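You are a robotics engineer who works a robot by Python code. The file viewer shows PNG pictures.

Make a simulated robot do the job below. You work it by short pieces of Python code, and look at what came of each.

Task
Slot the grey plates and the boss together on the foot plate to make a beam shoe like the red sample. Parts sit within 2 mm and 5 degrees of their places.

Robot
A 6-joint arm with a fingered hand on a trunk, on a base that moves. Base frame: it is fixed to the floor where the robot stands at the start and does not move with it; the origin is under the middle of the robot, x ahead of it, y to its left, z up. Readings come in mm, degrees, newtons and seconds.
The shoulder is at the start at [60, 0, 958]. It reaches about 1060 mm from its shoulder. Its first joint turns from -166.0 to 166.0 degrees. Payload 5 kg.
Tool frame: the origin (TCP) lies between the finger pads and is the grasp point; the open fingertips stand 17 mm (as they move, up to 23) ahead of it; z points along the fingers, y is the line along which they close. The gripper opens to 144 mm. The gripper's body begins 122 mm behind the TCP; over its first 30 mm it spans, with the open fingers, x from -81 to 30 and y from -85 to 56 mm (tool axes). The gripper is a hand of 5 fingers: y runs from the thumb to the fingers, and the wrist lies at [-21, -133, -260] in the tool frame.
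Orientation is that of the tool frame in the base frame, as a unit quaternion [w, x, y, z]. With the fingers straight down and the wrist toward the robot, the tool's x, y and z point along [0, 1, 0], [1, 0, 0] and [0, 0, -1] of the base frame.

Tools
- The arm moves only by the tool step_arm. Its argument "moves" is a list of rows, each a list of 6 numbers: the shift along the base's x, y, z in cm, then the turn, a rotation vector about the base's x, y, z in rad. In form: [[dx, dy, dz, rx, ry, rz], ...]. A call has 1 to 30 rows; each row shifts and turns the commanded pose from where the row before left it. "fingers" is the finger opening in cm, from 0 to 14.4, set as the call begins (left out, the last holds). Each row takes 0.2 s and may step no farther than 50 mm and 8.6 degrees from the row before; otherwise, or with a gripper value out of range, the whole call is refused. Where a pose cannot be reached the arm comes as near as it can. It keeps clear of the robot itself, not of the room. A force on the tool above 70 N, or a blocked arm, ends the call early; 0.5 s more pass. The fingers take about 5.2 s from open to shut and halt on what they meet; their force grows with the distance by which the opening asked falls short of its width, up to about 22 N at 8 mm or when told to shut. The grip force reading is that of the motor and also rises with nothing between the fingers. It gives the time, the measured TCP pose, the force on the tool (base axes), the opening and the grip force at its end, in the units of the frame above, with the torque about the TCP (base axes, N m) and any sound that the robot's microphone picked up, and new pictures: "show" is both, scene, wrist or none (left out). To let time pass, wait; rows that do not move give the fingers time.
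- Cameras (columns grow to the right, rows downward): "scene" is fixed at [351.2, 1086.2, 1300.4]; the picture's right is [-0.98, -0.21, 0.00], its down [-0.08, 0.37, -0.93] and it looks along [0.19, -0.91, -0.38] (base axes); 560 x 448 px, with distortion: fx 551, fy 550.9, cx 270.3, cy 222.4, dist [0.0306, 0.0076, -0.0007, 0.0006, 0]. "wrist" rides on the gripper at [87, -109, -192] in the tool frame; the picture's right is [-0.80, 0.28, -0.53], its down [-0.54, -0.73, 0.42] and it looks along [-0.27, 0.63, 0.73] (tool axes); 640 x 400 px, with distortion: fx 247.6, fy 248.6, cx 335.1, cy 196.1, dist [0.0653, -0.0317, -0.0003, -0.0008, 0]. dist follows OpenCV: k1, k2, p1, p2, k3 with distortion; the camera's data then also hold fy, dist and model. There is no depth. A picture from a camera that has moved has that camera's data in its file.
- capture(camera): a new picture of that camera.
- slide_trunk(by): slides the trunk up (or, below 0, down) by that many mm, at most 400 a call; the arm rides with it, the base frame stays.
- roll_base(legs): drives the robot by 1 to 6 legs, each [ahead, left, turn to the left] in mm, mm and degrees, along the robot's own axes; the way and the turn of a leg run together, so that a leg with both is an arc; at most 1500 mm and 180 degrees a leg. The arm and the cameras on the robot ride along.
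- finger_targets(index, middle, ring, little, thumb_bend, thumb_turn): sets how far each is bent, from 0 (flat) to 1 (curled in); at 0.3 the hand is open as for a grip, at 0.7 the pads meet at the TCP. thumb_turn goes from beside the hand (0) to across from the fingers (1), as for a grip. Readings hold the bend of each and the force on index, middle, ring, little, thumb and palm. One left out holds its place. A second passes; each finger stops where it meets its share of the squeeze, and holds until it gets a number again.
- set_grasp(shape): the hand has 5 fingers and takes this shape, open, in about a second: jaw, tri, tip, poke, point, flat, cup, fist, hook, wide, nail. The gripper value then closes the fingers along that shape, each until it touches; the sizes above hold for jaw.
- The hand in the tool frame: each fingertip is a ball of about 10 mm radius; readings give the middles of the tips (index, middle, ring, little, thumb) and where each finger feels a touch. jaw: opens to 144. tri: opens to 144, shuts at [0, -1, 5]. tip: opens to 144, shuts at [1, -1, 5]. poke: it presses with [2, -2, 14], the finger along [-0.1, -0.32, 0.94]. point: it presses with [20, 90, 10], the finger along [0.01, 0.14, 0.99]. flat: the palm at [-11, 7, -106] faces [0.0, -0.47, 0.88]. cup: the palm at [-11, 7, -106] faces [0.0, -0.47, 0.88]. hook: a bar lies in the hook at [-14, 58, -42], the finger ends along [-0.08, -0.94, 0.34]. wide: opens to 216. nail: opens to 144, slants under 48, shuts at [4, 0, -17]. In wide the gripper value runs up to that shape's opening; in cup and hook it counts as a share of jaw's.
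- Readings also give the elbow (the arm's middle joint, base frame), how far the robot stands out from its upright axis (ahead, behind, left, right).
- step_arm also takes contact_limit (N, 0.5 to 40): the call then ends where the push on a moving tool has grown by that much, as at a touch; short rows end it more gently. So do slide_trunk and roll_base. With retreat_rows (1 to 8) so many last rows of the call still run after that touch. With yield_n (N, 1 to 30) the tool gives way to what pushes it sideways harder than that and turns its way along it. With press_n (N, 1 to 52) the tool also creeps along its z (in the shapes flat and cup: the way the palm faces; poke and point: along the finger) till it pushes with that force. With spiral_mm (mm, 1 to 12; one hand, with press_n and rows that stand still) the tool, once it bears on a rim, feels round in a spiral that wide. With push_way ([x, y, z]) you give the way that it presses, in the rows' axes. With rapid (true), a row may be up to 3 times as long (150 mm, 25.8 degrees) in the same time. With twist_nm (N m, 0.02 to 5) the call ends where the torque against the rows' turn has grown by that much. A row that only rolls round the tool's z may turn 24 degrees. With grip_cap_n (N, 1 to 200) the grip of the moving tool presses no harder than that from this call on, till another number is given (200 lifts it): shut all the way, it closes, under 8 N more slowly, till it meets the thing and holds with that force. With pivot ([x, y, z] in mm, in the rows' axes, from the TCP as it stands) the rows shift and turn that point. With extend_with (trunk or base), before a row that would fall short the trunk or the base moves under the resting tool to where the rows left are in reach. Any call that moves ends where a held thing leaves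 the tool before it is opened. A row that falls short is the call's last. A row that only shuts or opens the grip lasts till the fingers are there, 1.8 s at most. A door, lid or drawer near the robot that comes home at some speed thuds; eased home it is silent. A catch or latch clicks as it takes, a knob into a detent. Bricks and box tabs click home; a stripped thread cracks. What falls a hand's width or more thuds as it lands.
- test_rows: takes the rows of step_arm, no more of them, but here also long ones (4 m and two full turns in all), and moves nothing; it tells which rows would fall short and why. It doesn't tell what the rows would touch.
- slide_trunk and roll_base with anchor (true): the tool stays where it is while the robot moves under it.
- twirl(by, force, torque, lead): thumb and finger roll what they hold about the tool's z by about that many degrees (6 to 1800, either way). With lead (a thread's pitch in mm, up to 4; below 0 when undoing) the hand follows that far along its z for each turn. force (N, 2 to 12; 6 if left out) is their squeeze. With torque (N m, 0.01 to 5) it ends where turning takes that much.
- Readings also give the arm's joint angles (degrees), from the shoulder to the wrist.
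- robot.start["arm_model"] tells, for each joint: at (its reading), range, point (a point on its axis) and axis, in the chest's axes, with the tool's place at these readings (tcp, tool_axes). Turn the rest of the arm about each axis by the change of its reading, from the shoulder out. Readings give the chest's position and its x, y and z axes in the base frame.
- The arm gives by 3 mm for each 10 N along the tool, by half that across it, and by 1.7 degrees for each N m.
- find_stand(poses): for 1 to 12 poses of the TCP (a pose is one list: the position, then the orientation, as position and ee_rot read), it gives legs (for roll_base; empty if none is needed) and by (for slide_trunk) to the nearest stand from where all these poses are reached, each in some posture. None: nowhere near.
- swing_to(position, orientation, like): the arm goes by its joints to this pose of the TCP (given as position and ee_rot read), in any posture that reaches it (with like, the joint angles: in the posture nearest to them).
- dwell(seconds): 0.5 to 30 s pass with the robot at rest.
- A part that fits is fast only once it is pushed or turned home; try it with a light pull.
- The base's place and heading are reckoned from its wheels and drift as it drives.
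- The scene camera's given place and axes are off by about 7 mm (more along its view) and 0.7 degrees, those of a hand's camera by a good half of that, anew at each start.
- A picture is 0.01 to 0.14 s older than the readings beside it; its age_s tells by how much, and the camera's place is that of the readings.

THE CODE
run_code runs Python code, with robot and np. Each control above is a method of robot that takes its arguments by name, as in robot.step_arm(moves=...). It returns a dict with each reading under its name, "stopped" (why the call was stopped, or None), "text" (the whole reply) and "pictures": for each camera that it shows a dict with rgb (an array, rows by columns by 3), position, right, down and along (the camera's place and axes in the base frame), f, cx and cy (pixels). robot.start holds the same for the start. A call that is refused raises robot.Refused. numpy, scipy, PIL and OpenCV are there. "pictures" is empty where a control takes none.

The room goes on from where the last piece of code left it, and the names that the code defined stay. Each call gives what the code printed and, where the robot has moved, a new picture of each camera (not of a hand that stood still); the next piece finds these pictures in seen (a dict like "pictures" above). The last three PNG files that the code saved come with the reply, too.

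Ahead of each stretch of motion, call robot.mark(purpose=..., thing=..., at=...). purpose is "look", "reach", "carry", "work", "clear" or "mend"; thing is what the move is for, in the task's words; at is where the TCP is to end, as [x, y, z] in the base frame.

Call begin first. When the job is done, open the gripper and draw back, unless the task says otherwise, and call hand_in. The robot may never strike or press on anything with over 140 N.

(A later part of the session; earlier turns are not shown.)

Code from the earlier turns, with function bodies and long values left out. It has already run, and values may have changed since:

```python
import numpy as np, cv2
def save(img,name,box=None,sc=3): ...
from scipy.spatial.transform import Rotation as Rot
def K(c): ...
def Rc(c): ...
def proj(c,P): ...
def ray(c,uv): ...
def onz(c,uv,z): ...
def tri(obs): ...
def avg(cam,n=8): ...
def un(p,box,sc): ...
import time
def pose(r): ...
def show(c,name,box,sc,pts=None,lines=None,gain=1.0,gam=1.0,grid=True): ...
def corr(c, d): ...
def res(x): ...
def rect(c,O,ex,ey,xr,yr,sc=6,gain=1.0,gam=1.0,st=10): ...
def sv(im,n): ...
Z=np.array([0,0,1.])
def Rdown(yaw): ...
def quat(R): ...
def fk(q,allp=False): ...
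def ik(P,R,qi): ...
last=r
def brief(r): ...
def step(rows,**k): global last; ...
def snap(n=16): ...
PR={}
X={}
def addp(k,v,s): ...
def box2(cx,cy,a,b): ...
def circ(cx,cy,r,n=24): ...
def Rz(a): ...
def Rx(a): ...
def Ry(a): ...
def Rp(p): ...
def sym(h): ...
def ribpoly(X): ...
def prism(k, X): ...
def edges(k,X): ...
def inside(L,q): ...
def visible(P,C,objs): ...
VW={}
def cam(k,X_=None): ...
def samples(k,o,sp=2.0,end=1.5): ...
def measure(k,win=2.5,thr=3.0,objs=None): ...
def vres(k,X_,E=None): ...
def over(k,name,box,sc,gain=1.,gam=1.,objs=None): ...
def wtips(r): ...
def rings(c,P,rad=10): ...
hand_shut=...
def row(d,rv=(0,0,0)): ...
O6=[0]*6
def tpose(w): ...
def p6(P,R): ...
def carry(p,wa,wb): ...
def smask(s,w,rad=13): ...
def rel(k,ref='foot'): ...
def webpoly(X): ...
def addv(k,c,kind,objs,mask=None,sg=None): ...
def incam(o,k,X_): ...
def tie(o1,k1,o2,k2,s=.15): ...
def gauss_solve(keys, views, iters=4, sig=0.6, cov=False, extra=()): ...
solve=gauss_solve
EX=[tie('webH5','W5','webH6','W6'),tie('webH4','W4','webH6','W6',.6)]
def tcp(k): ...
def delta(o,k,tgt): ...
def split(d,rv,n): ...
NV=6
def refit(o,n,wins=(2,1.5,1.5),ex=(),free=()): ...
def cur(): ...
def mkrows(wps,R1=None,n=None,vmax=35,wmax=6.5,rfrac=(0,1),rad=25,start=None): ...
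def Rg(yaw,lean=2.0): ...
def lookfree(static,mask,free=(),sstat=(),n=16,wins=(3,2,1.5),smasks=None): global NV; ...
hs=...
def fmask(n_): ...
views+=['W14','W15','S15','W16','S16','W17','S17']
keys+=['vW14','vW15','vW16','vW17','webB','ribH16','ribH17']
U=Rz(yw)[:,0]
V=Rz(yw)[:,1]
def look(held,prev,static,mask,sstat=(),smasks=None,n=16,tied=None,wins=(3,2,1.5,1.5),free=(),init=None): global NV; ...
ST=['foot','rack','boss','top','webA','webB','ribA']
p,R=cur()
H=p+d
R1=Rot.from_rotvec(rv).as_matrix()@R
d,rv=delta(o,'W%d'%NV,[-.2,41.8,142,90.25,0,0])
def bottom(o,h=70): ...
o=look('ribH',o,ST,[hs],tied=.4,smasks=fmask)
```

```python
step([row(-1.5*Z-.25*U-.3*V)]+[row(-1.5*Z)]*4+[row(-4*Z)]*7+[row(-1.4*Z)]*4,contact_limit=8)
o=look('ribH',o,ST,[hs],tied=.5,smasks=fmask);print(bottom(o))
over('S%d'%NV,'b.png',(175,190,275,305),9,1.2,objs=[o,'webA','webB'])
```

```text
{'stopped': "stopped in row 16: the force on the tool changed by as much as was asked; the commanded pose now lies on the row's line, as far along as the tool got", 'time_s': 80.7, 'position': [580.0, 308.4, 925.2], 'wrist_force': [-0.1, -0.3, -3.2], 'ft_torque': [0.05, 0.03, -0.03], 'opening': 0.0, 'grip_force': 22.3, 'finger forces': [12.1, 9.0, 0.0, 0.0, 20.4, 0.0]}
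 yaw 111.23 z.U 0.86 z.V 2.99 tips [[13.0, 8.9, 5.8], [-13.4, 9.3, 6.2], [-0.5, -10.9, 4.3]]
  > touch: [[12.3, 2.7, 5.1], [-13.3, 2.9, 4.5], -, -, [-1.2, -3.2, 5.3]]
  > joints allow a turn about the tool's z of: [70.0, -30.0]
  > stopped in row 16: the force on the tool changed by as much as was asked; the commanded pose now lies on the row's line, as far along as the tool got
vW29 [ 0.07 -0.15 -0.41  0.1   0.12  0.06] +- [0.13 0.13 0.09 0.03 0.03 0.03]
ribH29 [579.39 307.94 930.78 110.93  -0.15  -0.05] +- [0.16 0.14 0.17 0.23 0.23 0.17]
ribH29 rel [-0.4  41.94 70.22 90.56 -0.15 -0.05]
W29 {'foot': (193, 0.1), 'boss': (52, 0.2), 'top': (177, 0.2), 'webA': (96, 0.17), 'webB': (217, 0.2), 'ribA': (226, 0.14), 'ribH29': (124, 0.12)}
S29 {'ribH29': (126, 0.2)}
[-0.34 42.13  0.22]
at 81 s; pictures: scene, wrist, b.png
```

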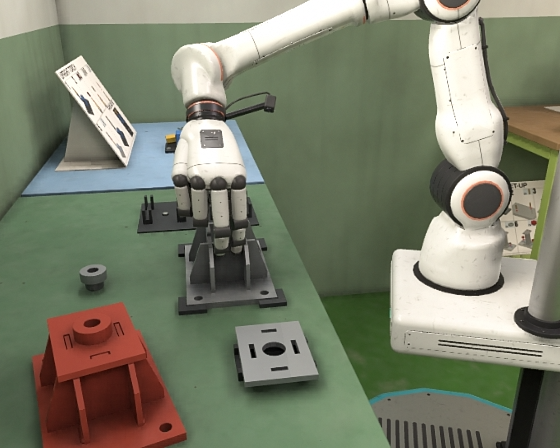

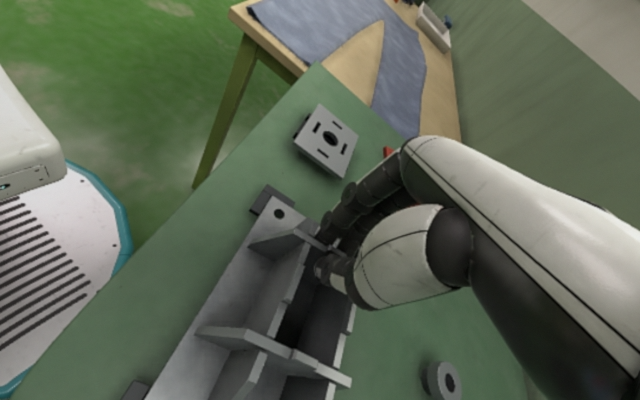

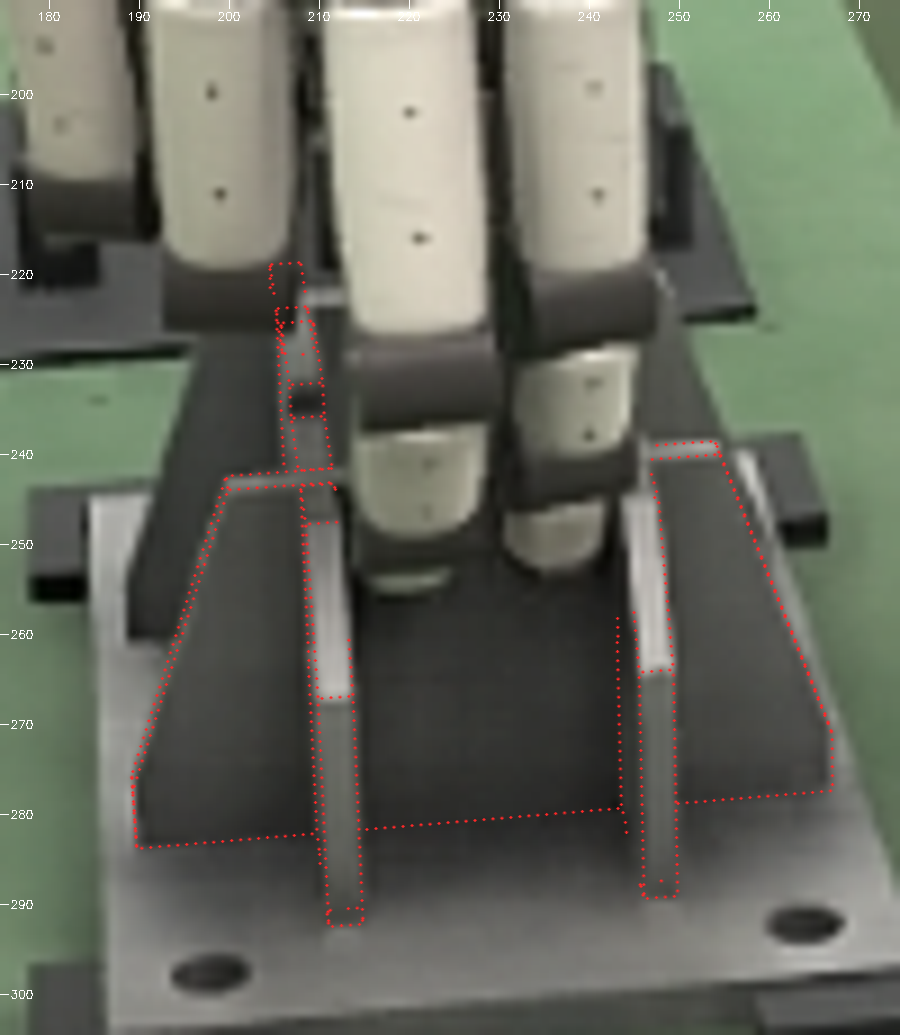

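```python
robot.mark(purpose='clear',thing='second short grey cross plate',at=[580,308,985])
step([row(-.6*Z),O6,O6,row(1*Z)],fingers=1.3)
assert max(last['finger forces'])<1
o=look('ribH',o,ST,[hand_shut],init=X[o],smasks=fmask)
addp('ribB',X[o],[5,5,5,3,3,3])
over('S0','a.png',(220,305,335,400),10,1.0,.55,objs=['top'])
over('W11','b.png',(0,60,160,240),6,1.0,.55,objs=['top'])
over('W29','c.png',(275,95,375,190),10,1.0,.55,objs=['top'])
```

```text
{'stopped': None, 'time_s': 82.5, 'position': [579.4, 308.2, 925.0], 'wrist_force': [0.7, -0.3, -0.3], 'ft_torque': [-0.03, 0.0, 0.0], 'opening': 12.0, 'grip_force': 0.1, 'finger forces': [0.0, 0.0, 0.0, 0.1, 0.1, 0.0]}
 yaw 111.36 z.U 0.86 z.V 2.99 tips [[13.6, 16.9, 6.7], [-13.5, 17.3, 6.2], [0.6, -18.5, 5.4]]
  > joints allow a turn about the tool's z of: [70.0, -30.0]
vW30 [ 0.17  0.07 -0.47  0.08  0.09  0.17] +- [0.17 0.18 0.11 0.03 0.04 0.04]
ribH30 [579.14 308.18 930.87 111.56  -0.37  -0.11] +- [0.17 0.15 0.18 0.25 0.28 0.19]
ribH30 rel [-0.55 42.26 70.31 91.19 -0.37 -0.11]
W30 {'foot': (193, 0.1), 'top': (177, 0.2), 'webA': (80, 0.17), 'webB': (210, 0.2), 'ribA': (226, 0.1), 'ribH30': (134, 0.12)}
S30 {'ribH30': (129, 0.15)}
at 83 s; pictures: scene, wrist, a.png, b.png, c.png
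```

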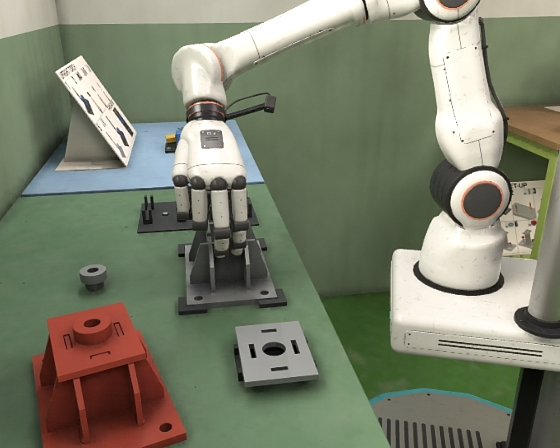

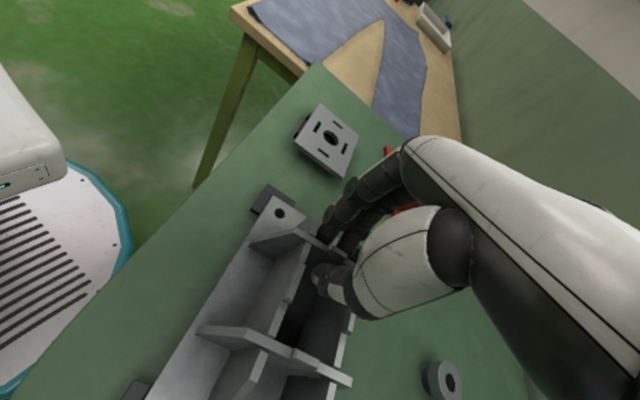

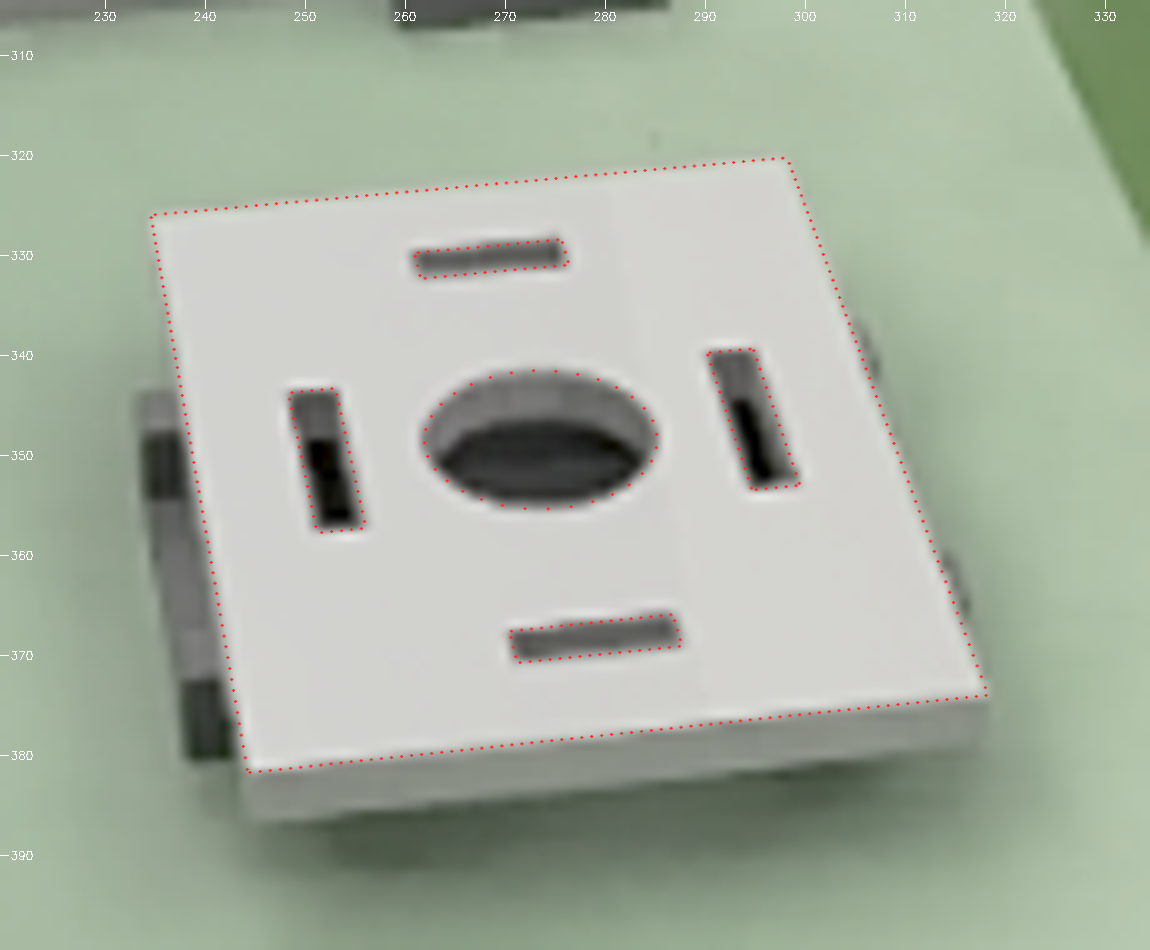

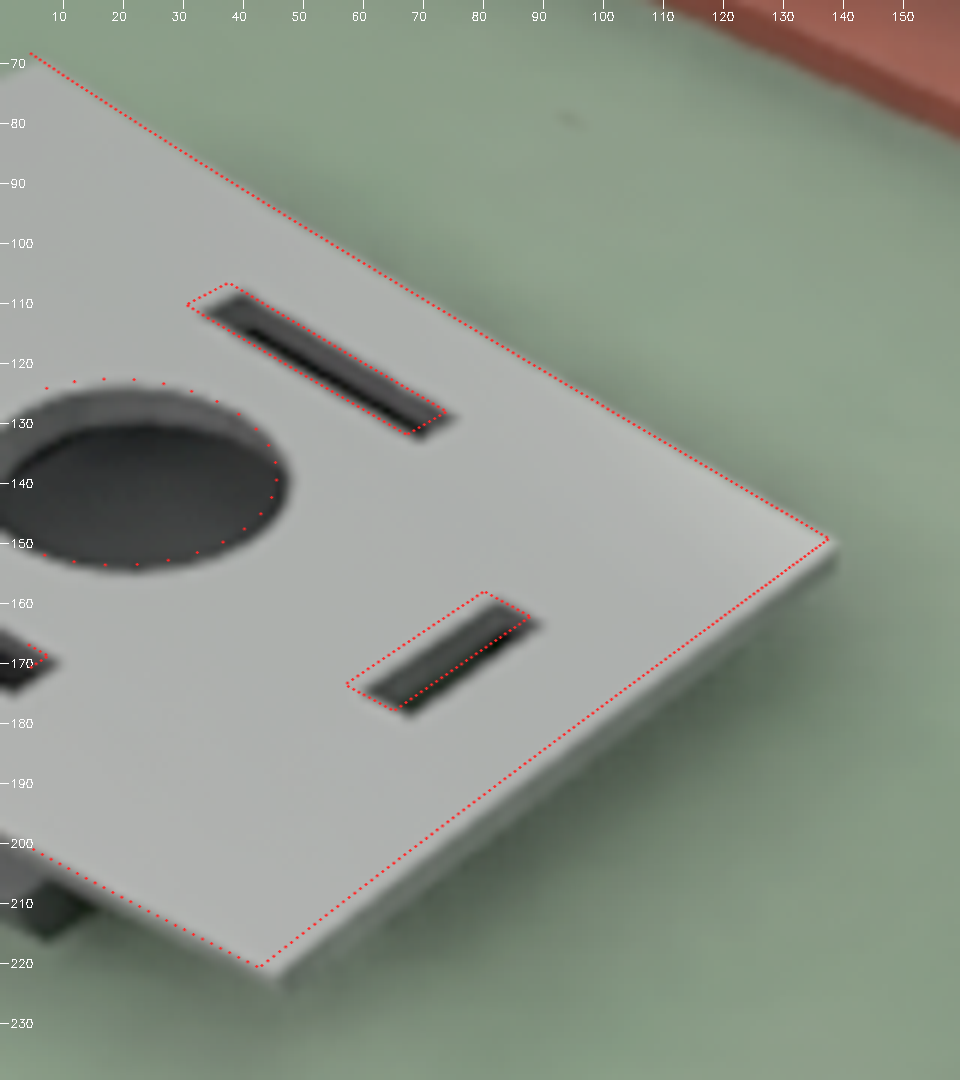

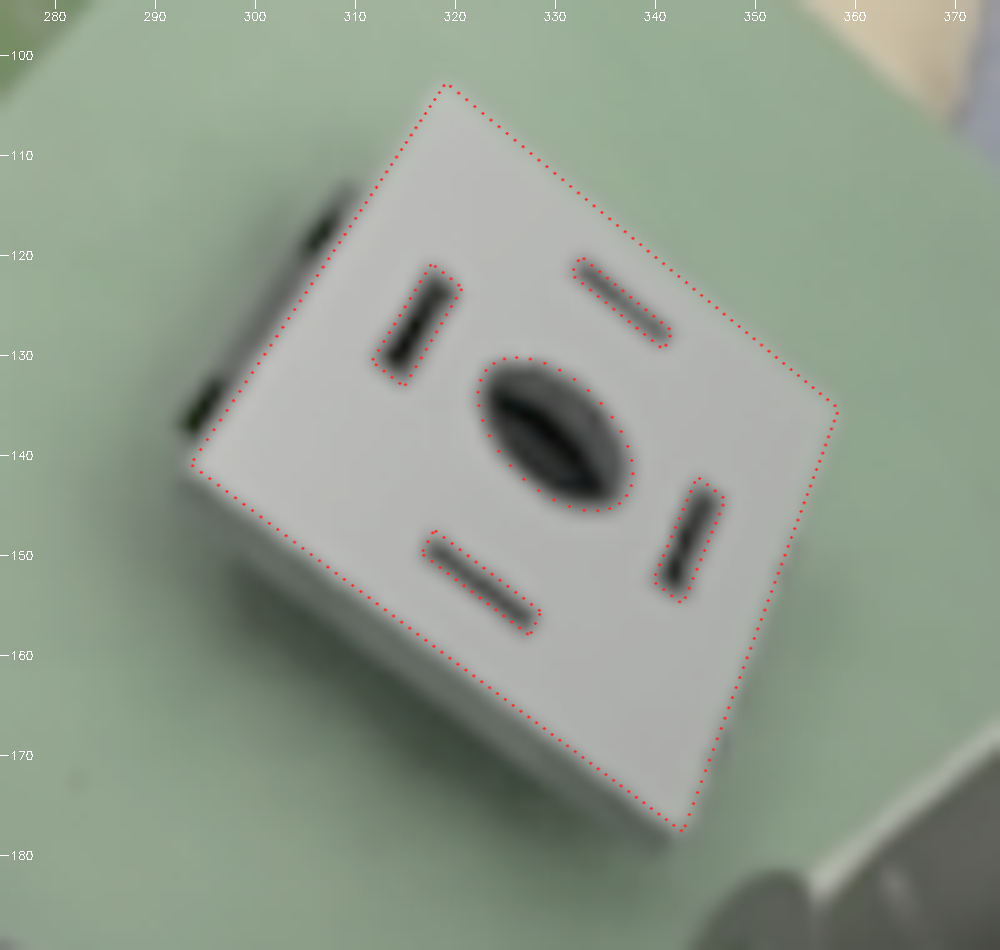

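```python
for k in('W26','W28','W23','S23','S26','S28','W30','S30'):
    if k not in views:views.append(k)
keys+=['vW26','vW28','vW23','vW30','ribA','ribH26','ribH28','ribH30']
t=time.time()
for it in range(3):
    for k in views:
        measure(k,1.5)
        if 'top' in VW[k]['objs'] and k in('W6','W7','W11','W14') and it<2:measure(k,3.5,objs=['top'])
    solve(keys,views,extra=EX,cov=['dS','dW','foot','top','boss','webd','ribd','topd','footd'] if it==2 else False);print(rel('top'),time.time()-t)
for k in('webA','webB','ribA','ribH30'):print(k,rel(k))
X['ribB']=X['ribH30'].copy();PR['ribB']=X['ribB'].copy()
yw=X['foot'][3];U=Rz(yw)[:,0];V=Rz(yw)[:,1];B=Rz(yw)
c=cam('S0');T0=X['top'][:3]
for dz in(6,8,10):print(dz,proj(c,T0+45*U+60*V-dz*Z),proj(c,T0-45*U+60*V-dz*Z))
print('walls',(onz(c,[(233,343.7),(233.6,347.6),(237,367.7),(237.8,372.4),(307.2,340),(316.3,363.5)],T0[2]-8)-T0)@B)
for dz in(18,20,22,24):print(dz,proj(c,T0+50*U+33*V-dz*Z),proj(c,T0+50*U-23*V-dz*Z))
print('sample',(onz(c,[(186,433),(139,330)],860)-T0)@B,(onz(c,[(146,353),(123,302)],938)-T0)@B)
over('W11','b.png',(0,60,160,240),6,1.0,.55,objs=['top'])
```

```text
[-40.09 259.95  12.13   0.  ] 10.730349063873291
[-40.06 259.88  12.09   0.01] 21.466302633285522
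dS [ 0.67  2.31  0.05 -0.4   0.47  0.44] +- [1.18 0.91 1.31 0.04 0.06 0.05]
dW [ 0.52 -6.67 -1.27 -0.01  0.22  0.25] +- [0.38 0.38 0.52 0.05 0.05 0.05]
footd [ 70.24 110.19  28.05  62.97   3.18  11.11  52.08  93.     6.65] +- [0.09 0.13 0.04 0.11 0.03 0.08 0.07 0.12 0.03]
webd [79.77 61.77 44.99 41.99  3.41 14.96  6.51 69.98 35.18  3.02] +- [0.11 0.11 0.14 0.06 0.03 0.08 0.07 0.13 0.15 0.01]
ribd [64.1  44.03 11.84  9.86] +- [0.12 0.08 0.34 0.08]
topd [45.11 60.12  3.16 15.27 10.27 15.1 ] +- [0.07 0.09 0.04 0.11 0.1  0.07]
foot [594.47 268.53 860.47  20.39] +- [0.35 0.32 0.69 0.06]
boss [796.42 354.53 881.76  20.95   8.62] +- [0.48 0.41 0.68 0.05 0.05]
top [466.35 498.17 872.57  20.4 ] +- [0.54 0.56 0.71 0.08]
[-40.07 259.89  12.1    0.01] 32.02958869934082
webA [27.96  0.03 69.84  0.13 -0.08  0.08]
webB [-28.17  -0.43  70.05   0.06  -0.09   0.02]
ribA [ -0.63 -41.81  70.04  90.03  -0.08  -0.12]
ribH30 [-0.56 42.06 70.21 91.27 -0.26 -0.17]
6 [[244.43 385.75]] [[318.07 377.92]]
8 [[244.46 387.11]] [[318.02 379.27]]
10 [[244.5  388.48]] [[317.98 380.62]]
walls [[ 50.16 -30.24  -8.  ]
 [ 50.21 -21.31  -8.  ]
 [ 50.06  21.8   -8.  ]
 [ 50.02  31.21  -8.  ]
 [-49.96 -22.48  -8.  ]
 [-50.15  29.54  -8.  ]]
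18 [[238.17 379.92]] [[233.85 353.12]]
20 [[238.21 381.24]] [[233.9  354.37]]
22 [[238.25 382.55]] [[233.94 355.61]]
24 [[238.29 383.86]] [[233.98 356.86]]
sample [[115.21 118.5  -12.57]
 [177.56 -91.6  -12.57]] [[152.87  76.75  65.43]
 [186.98 -37.73  65.43]]
at 83 s; pictures: b.png
```

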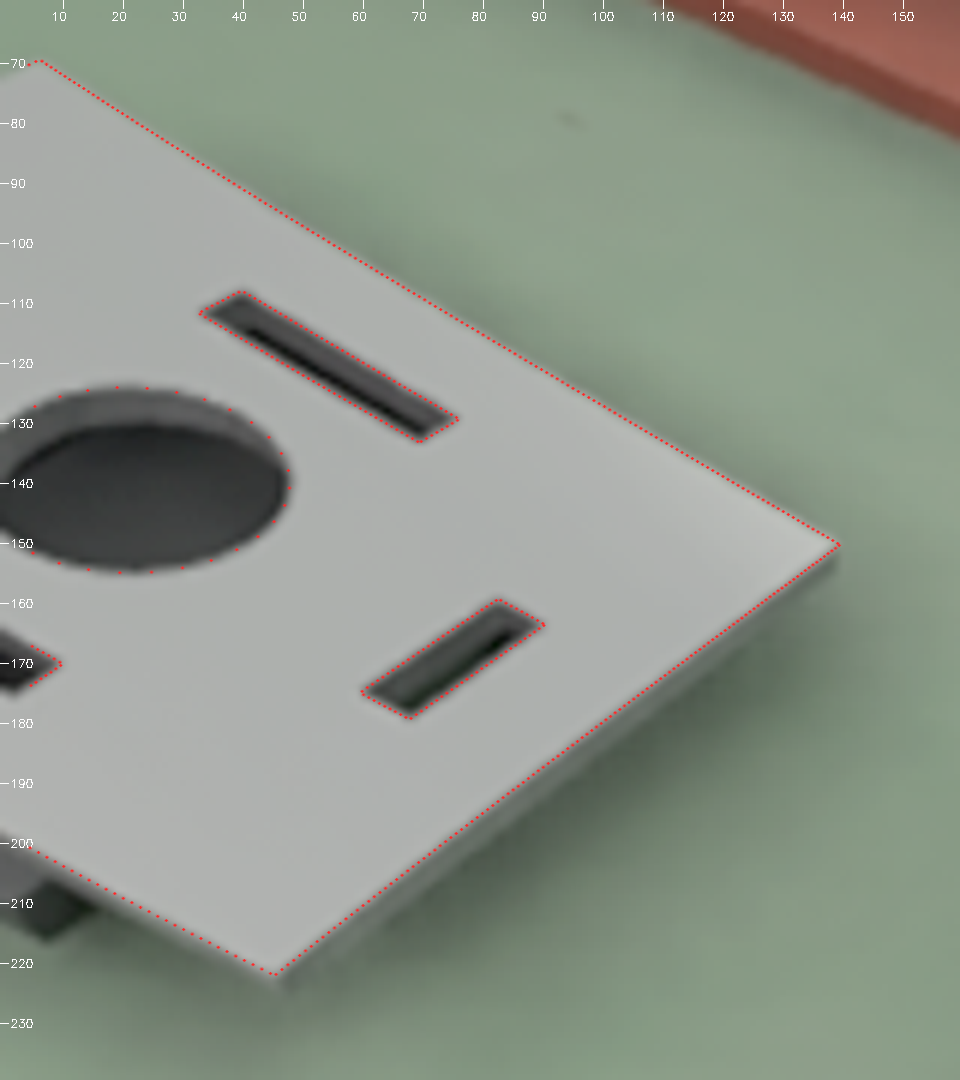

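```python
G=X['top'][:3]+[0,0,1.3]
p,R=cur()
robot.mark(purpose='reach',thing='grey top plate',at=G.tolist())
rows=mkrows([np.r_[p[:2],1000],np.r_[G[:2],975],G+[0,0,32]],Rg(20.5,0),rad=35,n=25,rfrac=(.12,.9))
print(np.degrees(np.linalg.norm(rows[:,3:],axis=1)).max());tr=robot.test_rows(moves=rows.tolist())['text'];print(tr)
assert 'every row' in tr
step(rows,fingers=10.6)
ST=['foot','boss','top','webA','webB','ribA','ribB']
hand_w=[(322,195),(330,180),(405,130),(640,130),(640,400),(500,400),(455,295),(400,335),(340,360),(290,360),(285,320),(345,275),(375,228),(345,225)]
lookfree(ST,[hand_w],sstat=['webA','webB','ribA','ribB']);p,R=cur();print(R.T@(X['top'][:3]-p))
over('W%d'%NV,'a.png',(180,130,420,400),4,1.2)
```

```text
6.97808250102577
every row is in reach
fingertips at the last pose, as now bent (base frame): [[478.0, 517.0, 900.0], [488.0, 493.0, 900.0], [470.0, 463.0, 985.0], [475.0, 447.0, 993.0], [450.0, 493.0, 901.0]]
{'stopped': None, 'time_s': 87.8, 'position': [466.0, 498.9, 905.3], 'wrist_force': [0.7, 0.6, 0.5], 'ft_torque': [-0.01, -0.02, 0.01], 'opening': 108.9, 'grip_force': 0.1, 'finger forces': [0.0, 0.0, 0.0, 0.1, 0.0, 0.0]}
 yaw 20.78 z.U 0.07 z.V -0.09 tips [[13.7, 62.4, 5.6], [-12.0, 62.9, 6.4], [0.0, -64.5, 4.9]]
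  > joints allow a turn about the tool's z of: [190.0, -20.0]
vW31 [ 0.5   1.71 -0.45  0.1  -0.12 -0.06] +- [0.39 0.33 0.26 0.07 0.08 0.03]
W31 {'foot': (76, 0.1), 'top': (231, 0.1), 'webB': (40, 0.1), 'ribA': (9, 0.2), 'ribB': (71, 0.2)}
S31 {'webA': (77, 0.2), 'webB': (48, 0.3), 'ribA': (92, 0.3), 'ribB': (133, 0.23)}
[-0.44 -1.17 33.58]
at 88 s; pictures: scene, wrist, a.png
```

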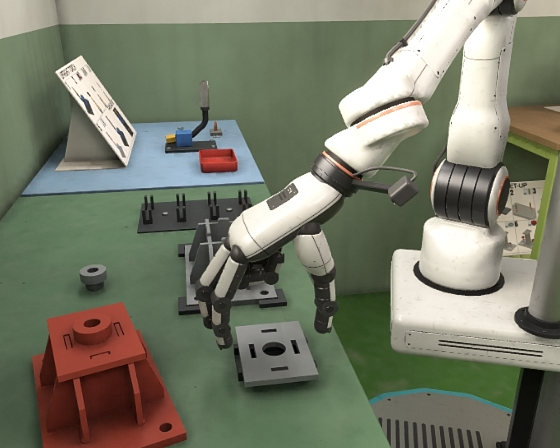

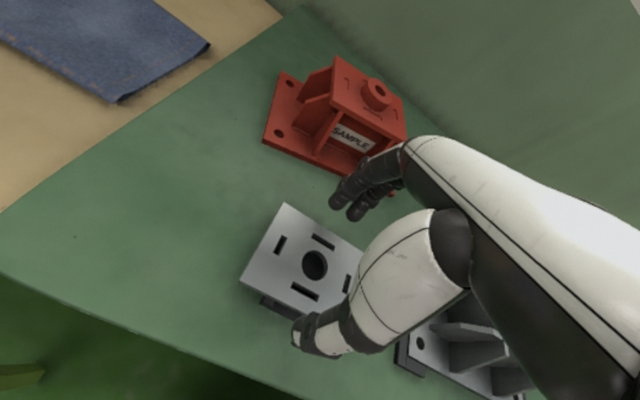

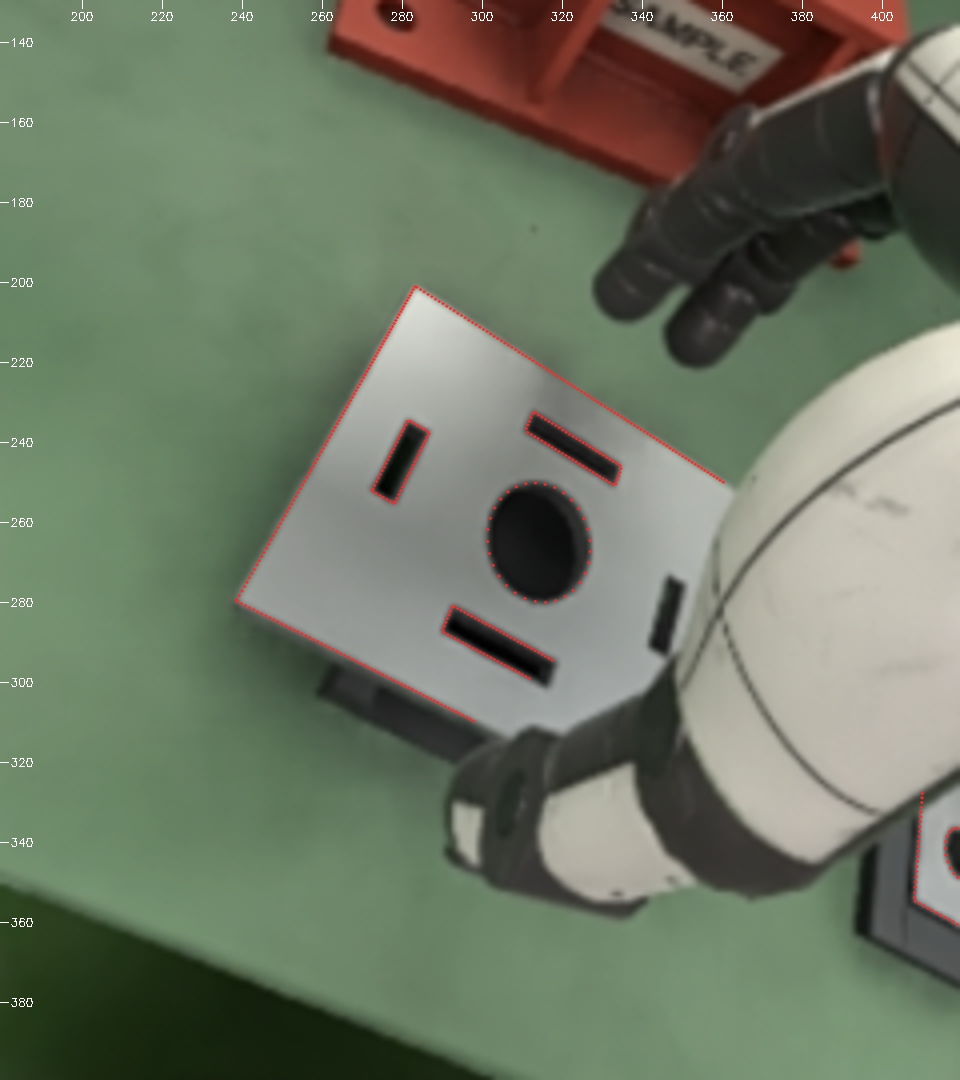

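```python
step([row(-.6*V-.5*U-8*Z,(0,0,np.radians(-.2))),row(-12*Z),row(-8*Z),row(-3*Z),row(-1.3*Z)])
lookfree(ST,[hand_w]);p,R=cur();print(R.T@(X['top'][:3]-p),p)
c=cam('S%d'%NV);show(c,'a.png',(195,280,355,400),7,lines=rings(c,np.array(last['fingertips'])[[0,1,4]]@R.T+p),gam=.7)
```

```text
{'stopped': None, 'time_s': 89.3, 'position': [466.7, 498.9, 874.1], 'wrist_force': [0.3, -0.8, 0.5], 'ft_torque': [0.02, 0.06, 0.0], 'opening': 108.9, 'grip_force': 0.1, 'finger forces': [0.0, 0.0, 0.0, 0.1, 0.0, 0.0]}
 yaw 20.78 z.U -0.09 z.V -0.07 tips [[13.7, 62.4, 5.6], [-12.0, 62.9, 6.4], [0.0, -64.5, 4.9]]
  > joints allow a turn about the tool's z of: [190.0, -20.0]
vW32 [ 0.82  0.44  0.12  0.09 -0.03  0.01] +- [0.37 0.3  0.24 0.07 0.08 0.04]
W32 {'foot': (75, 0.1), 'top': (219, 0.1), 'webB': (18, 0.1), 'ribB': (29, 0.14)}
S32 {}
[-0.31 -0.52  1.37] [466.73 498.65 873.94]
at 89 s; pictures: scene, wrist, a.png
```

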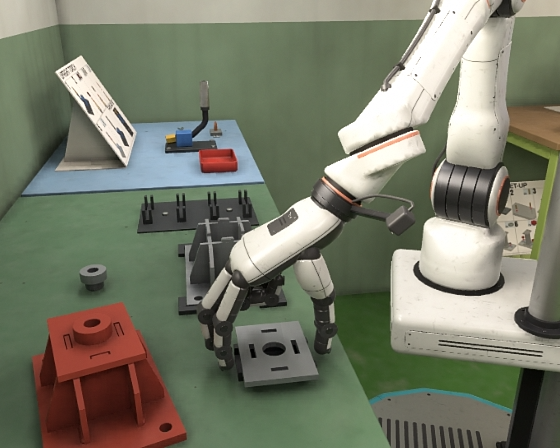

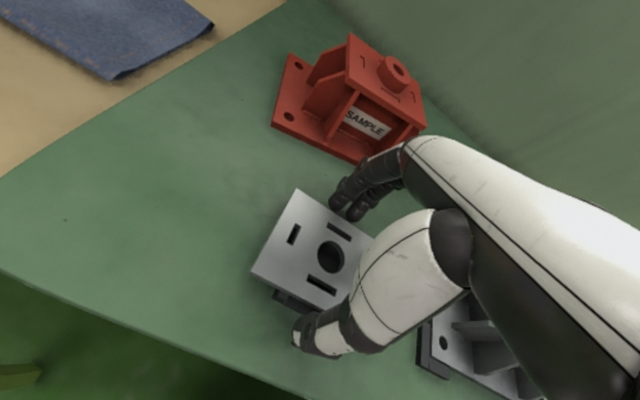

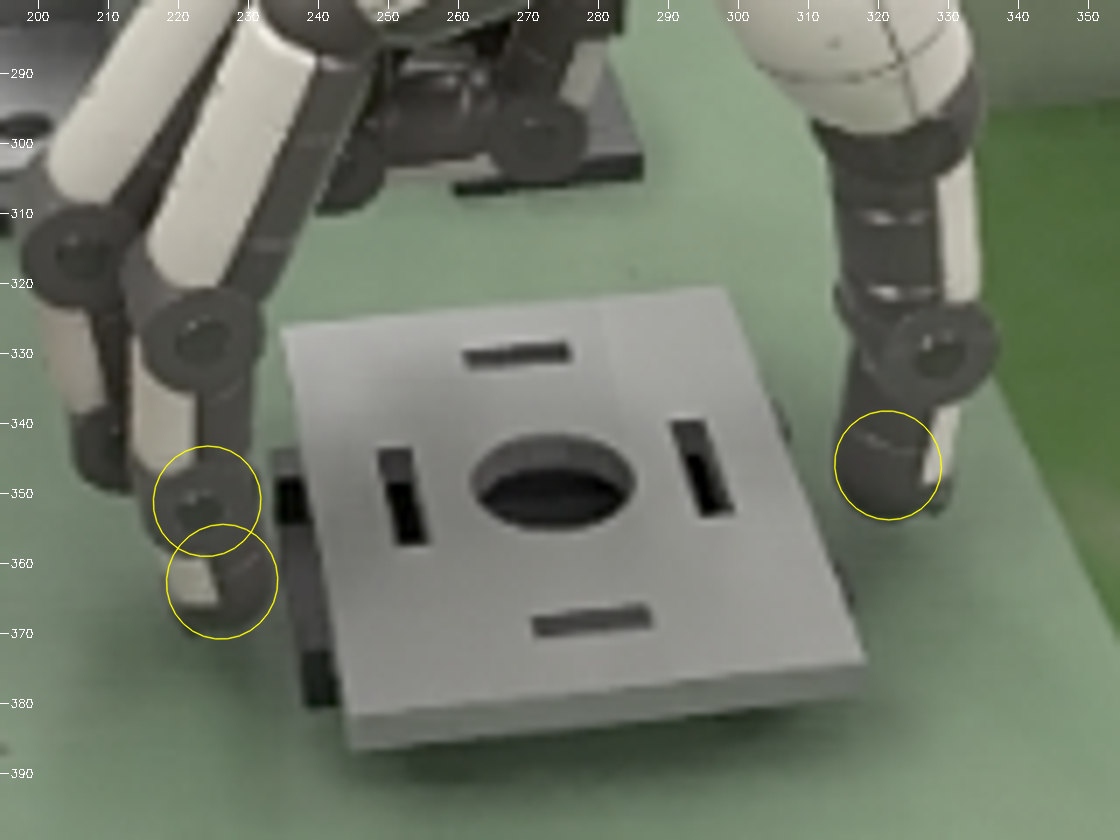

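```python
step([O6]*5,fingers=0)
```

```text
{'stopped': None, 'time_s': 92.4, 'position': [466.6, 498.8, 874.0], 'wrist_force': [-1.0, 1.1, 0.0], 'ft_torque': [0.03, -0.03, 0.01], 'opening': 83.6, 'grip_force': 22.5, 'finger forces': [10.0, 11.0, 0.0, 0.0, 21.1, 0.0]}
 yaw 20.78 z.U 0.13 z.V -0.19 tips [[12.7, 51.6, 5.2], [-12.2, 50.6, 4.8], [0.9, -54.2, 5.1]]
  > mean force: [-0.36, 0.16, 0.02]
  > touch: [[11.6, 43.4, 5.9], [-11.9, 44.1, 4.5], -, -, [1.0, -46.6, 5.8]]
  > joints allow a turn about the tool's z of: [190.0, -20.0]
at 92 s; pictures: scene, wrist
```

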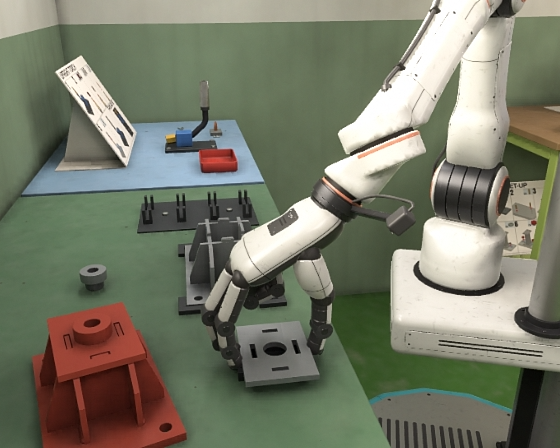

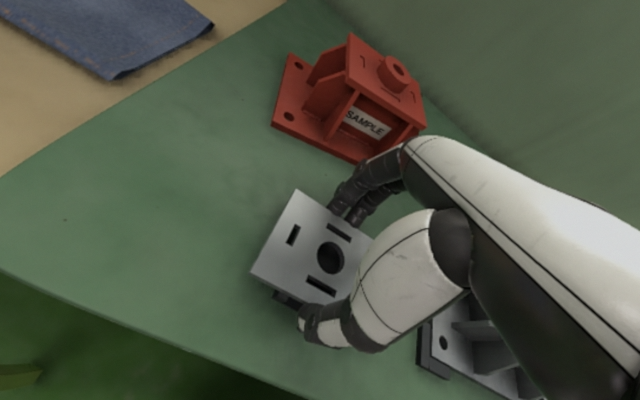

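```python
T=X['foot'][:3]
robot.mark(purpose='carry',thing='grey top plate',at=[T[0],T[1],940])
addp('topH32',np.r_[X['top'],0,0],[5,5,5,3,3,3])
d,rv=delta('topH32','W32',[-.3,0,95,.1,0,0]);p,R=cur();H=p+d;R1=Rot.from_rotvec(rv).as_matrix()@R
step(mkrows([np.r_[p[:2],985],np.r_[H[:2],985],H],R1,n=20,rad=45,start=(p,R)))
ST=['foot','rack','boss','webA','webB','ribA','ribB']
ht=[(325,200),(330,180),(345,165),(405,130),(640,130),(640,400),(535,400),(475,292),(440,312),(385,354),(330,354),(296,340),(294,315),(304,301),(340,298),(346,292),(349,272),(360,250),(372,235),(350,226),(327,212)]
def tmask(n_):
    p,R=tcp('W%d'%n_);out=[]
    for P in([[a,b_,c] for a in(-24,25) for b_,c in((42,17),(65,18),(95,-50),(44,-30),(30,-70))],[[a,b_,c] for a in(-13,13) for b_,c in((-44,17),(-68,18),(-75,-50),(-40,-60))],[[a,b_,c] for a in(-65,-20) for b_,c in((-20,-50),(50,-42),(50,-90),(-20,-90))]):
        out.append(cv2.convexHull(proj(cam('S%d'%n_),np.array(P)@R.T+p).astype(np.float32)).reshape(-1,2))
    return out
o=look('topH','topH32',ST,[ht],smasks=tmask,n=24,wins=(4,3,2,1.5,1.5))
over('W%d'%NV,'a.png',(150,170,400,400),5,1.3);over('S%d'%NV,'b.png',(170,180,280,305),9,1.2,objs=[o,'webA','webB','ribA','ribB'])
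```

```text
{'stopped': None, 'time_s': 96.8, 'position': [594.7, 267.8, 956.6], 'wrist_force': [0.3, -0.3, -5.7], 'ft_torque': [0.01, -0.02, 0.03], 'opening': 83.6, 'grip_force': 21.7, 'finger forces': [10.0, 10.6, 0.0, 0.0, 20.8, 0.0]}
 yaw 20.78 z.U -0.09 z.V -0.07 tips [[12.7, 51.6, 5.2], [-12.6, 50.9, 6.1], [0.9, -54.2, 5.1]]
  > touch: [[12.2, 43.7, 5.3], [-10.9, 44.5, 6.6], -, -, [-0.2, -45.7, 5.5]]
  > joints allow a turn about the tool's z of: [220.0, 0.0]
vW33 [ 0.22 -0.19 -0.13  0.06 -0.16  0.03] +- [0.22 0.21 0.13 0.04 0.03 0.03]
topH33 [593.98 266.65 955.4   20.27   0.39   0.97] +- [0.13 0.1  0.13 0.12 0.18 0.14]
topH33 rel [-1.11 -1.59 94.93 -0.12  0.39  0.97]
W33 {'foot': (268, 0.1), 'rack': (78, 0.35), 'boss': (64, 0.18), 'webA': (51, 0.1), 'webB': (77, 0.2), 'ribA': (24, 0.2), 'ribB': (68, 0.26), 'topH33': (217, 0.1)}
S33 {'topH33': (114, 0.1)}
at 97 s; pictures: scene, wrist, a.png, b.png
```

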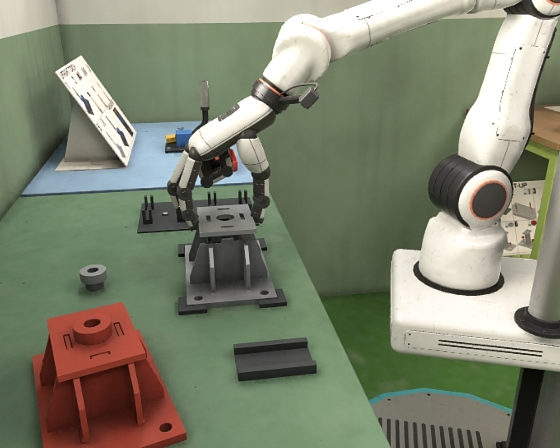

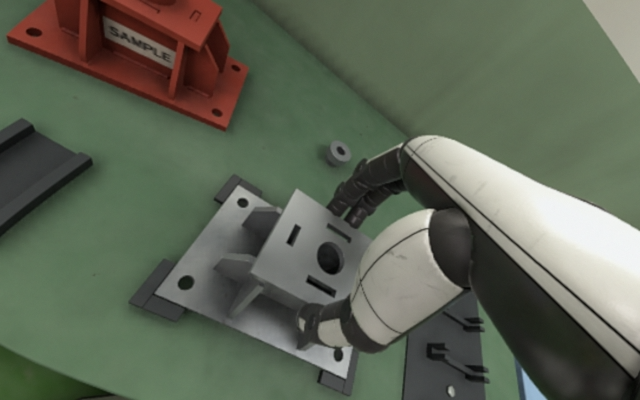

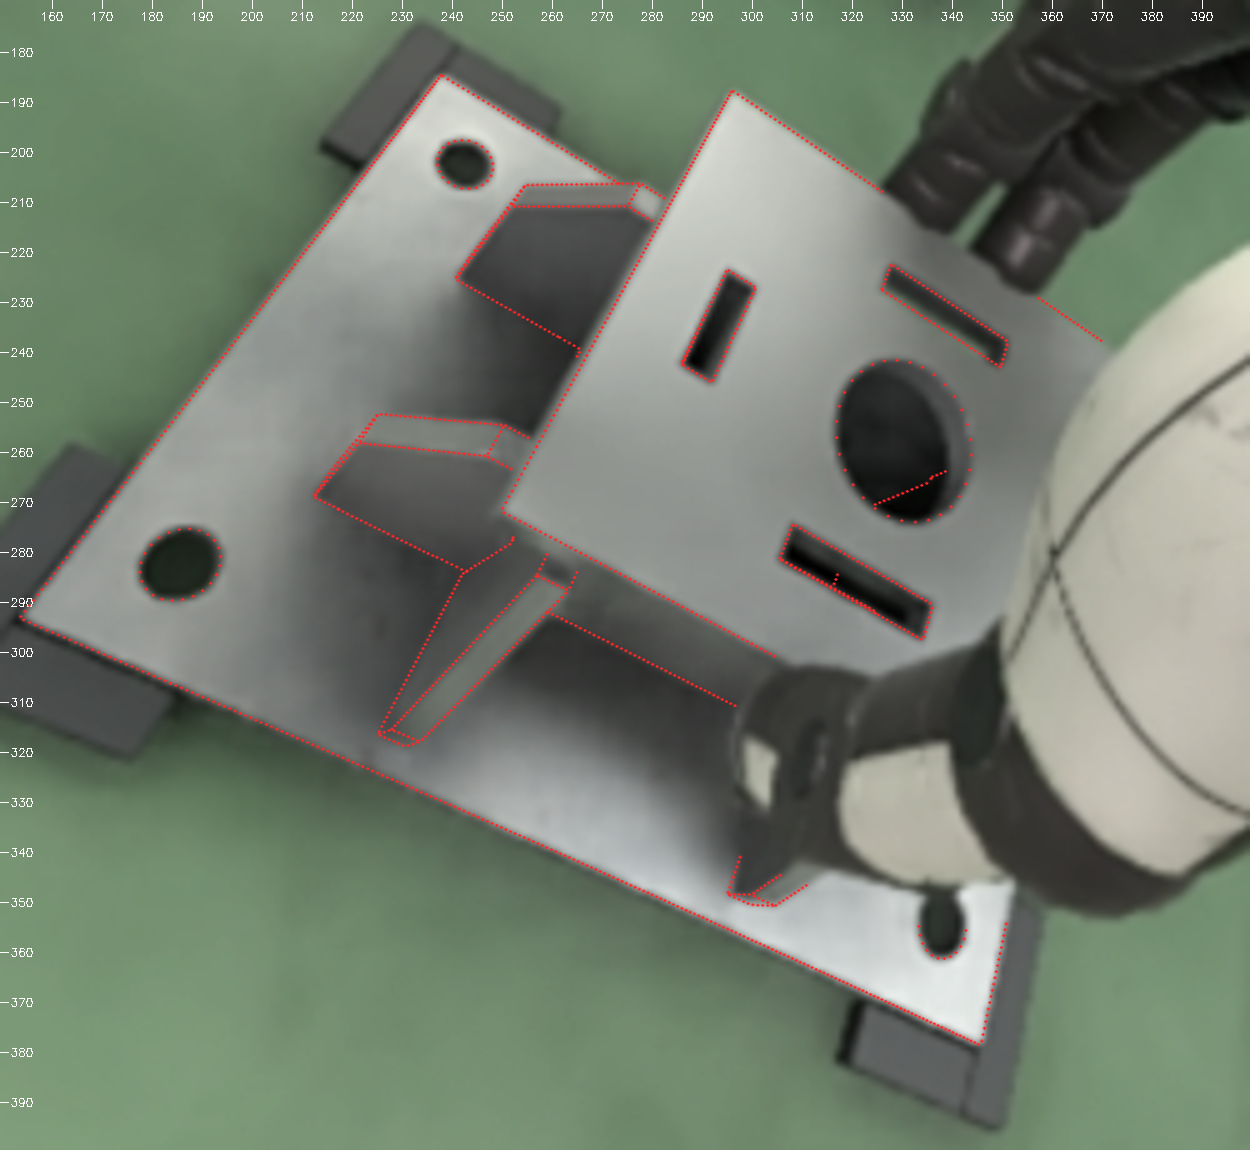

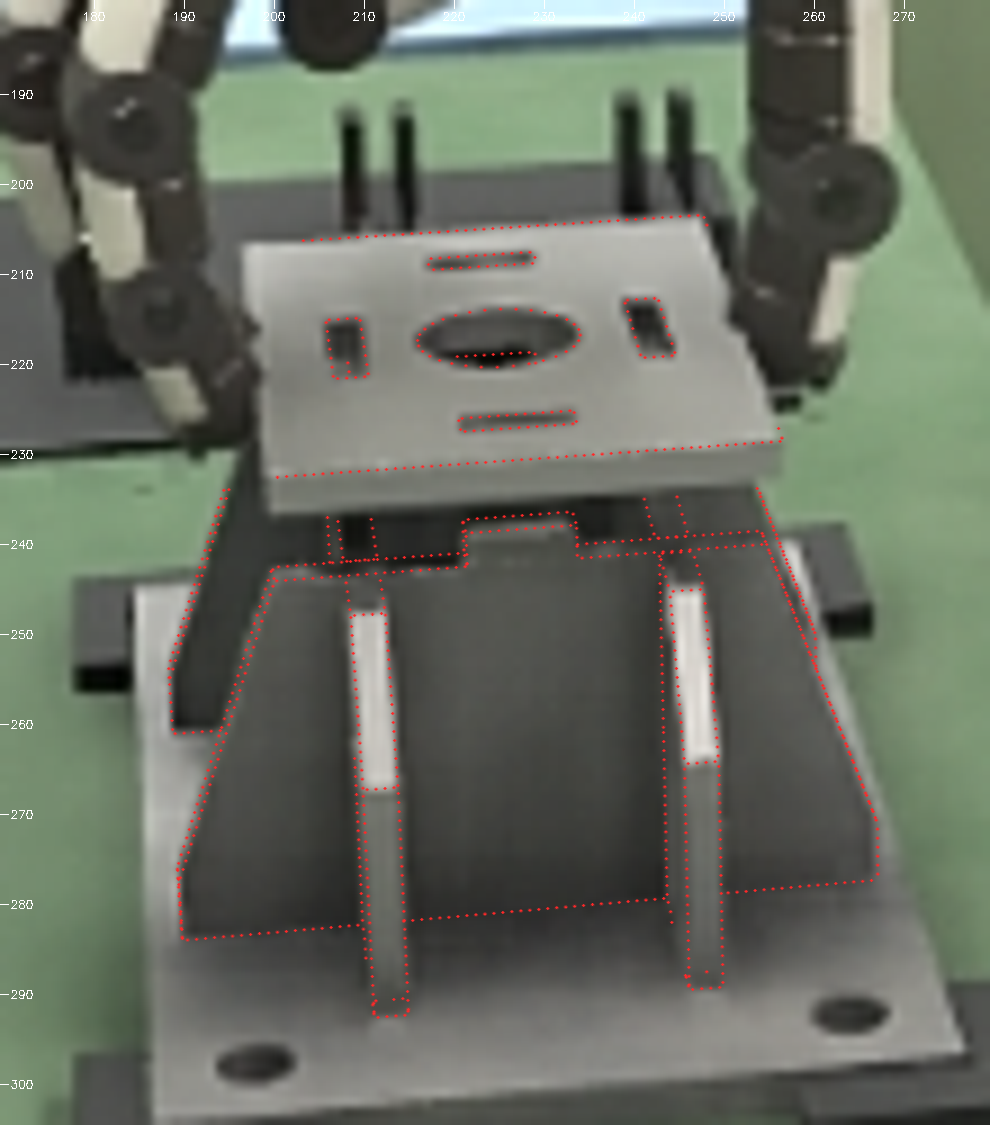

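```python
d,rv=delta(o,'W%d'%NV,[-.35,0,86.6,.1,0,0]);print(d,np.degrees(rv))
step(split(d,rv,3))
o=look('topH',o,ST,[ht],smasks=tmask,tied=.2)
```

```text
[ 0.13  1.78 -8.33] [-0.77 -0.71  0.23]
{'stopped': None, 'time_s': 97.7, 'position': [593.9, 269.2, 946.8], 'wrist_force': [0.0, -0.1, -6.3], 'ft_torque': [0.01, -0.02, -0.03], 'opening': 83.6, 'grip_force': 22.3, 'finger forces': [9.9, 10.7, 0.0, 0.0, 20.7, 0.0]}
 yaw 20.62 z.U 0.27 z.V -0.79 tips [[12.7, 51.6, 5.2], [-12.6, 50.9, 6.1], [0.9, -54.2, 5.1]]
  > touch: [[11.6, 43.6, 4.9], [-11.6, 44.3, 6.4], -, -, [-0.6, -46.4, 4.8]]
  > joints allow a turn about the tool's z of: [220.0, 0.0]
vW34 [ 2.49 -1.05  1.17  0.01 -0.08  0.06] +- [0.2  0.21 0.11 0.04 0.03 0.03]
topH34 [593.53 268.07 946.67  20.27   0.07   0.35] +- [0.11 0.09 0.11 0.1  0.14 0.11]
topH34 rel [-1.03 -0.1  86.19 -0.12  0.07  0.35]
W34 {'foot': (272, 0.1), 'rack': (70, 0.2), 'boss': (64, 0.16), 'webA': (60, 0.3), 'webB': (66, 0.14), 'ribA': (20, 0.2), 'ribB': (73, 0.28), 'topH34': (217, 0.1)}
S34 {'topH34': (117, 0.2)}
at 98 s; pictures: scene, wrist
```

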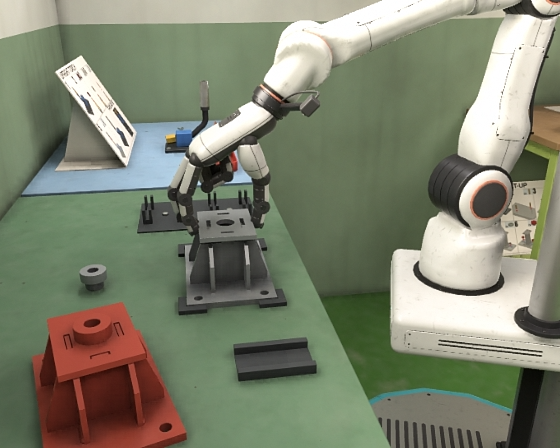

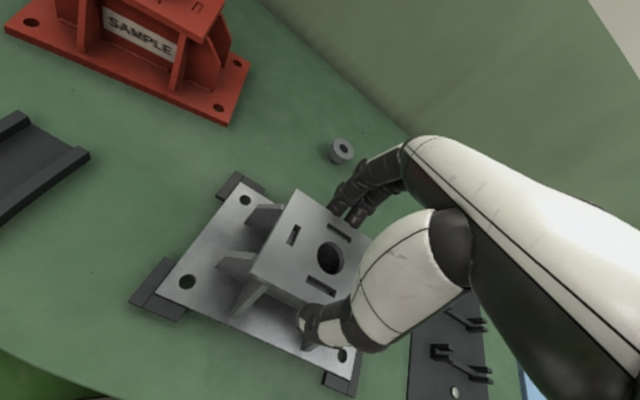

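```python
step([row(.7*U+.1*V,np.radians(-.2*U+.2*Z))]+[row(-1*Z)]*3+[row(-1.4*Z)]*6,contact_limit=10)
o=look('topH',o,ST,[ht],smasks=tmask,tied=.8)
over('W%d'%NV,'a.png',(200,170,400,350),6,1.3,objs=['foot']);over('S%d'%NV,'b.png',(170,180,280,305),9,1.2,objs=[o])
```

```text
{'stopped': None, 'time_s': 100.0, 'position': [597.1, 270.0, 939.2], 'wrist_force': [-0.1, -1.5, 1.7], 'ft_torque': [0.04, 0.05, 0.0], 'opening': 83.9, 'grip_force': 22.5, 'finger forces': [10.5, 10.5, 0.0, 0.0, 22.1, 0.0]}
 yaw 21.19 z.U 0.38 z.V -1.13 tips [[12.3, 50.9, 6.5], [-13.1, 51.6, 4.7], [0.9, -54.2, 5.1]]
  > touch: [[13.5, 43.7, 6.0], [-12.2, 43.5, 5.0], -, -, [0.1, -45.8, 4.6]]
  > joints allow a turn about the tool's z of: [220.0, 0.0]
vW35 [ 0.22  0.25 -0.38 -0.   -0.18 -0.04] +- [0.2  0.19 0.12 0.04 0.03 0.03]
topH35 [595.02 268.59 938.49  20.71   0.25  -0.25] +- [0.12 0.1  0.13 0.12 0.18 0.14]
topH35 rel [ 0.54 -0.14 78.02  0.32  0.25 -0.25]
W35 {'foot': (279, 0.1), 'rack': (63, 0.2), 'boss': (64, 0.17), 'webA': (64, 0.3), 'webB': (83, 0.2), 'ribA': (22, 0.45), 'ribB': (80, 0.28), 'topH35': (221, 0.19)}
S35 {'topH35': (119, 0.1)}
at 100 s; pictures: scene, wrist, a.png, b.png
```

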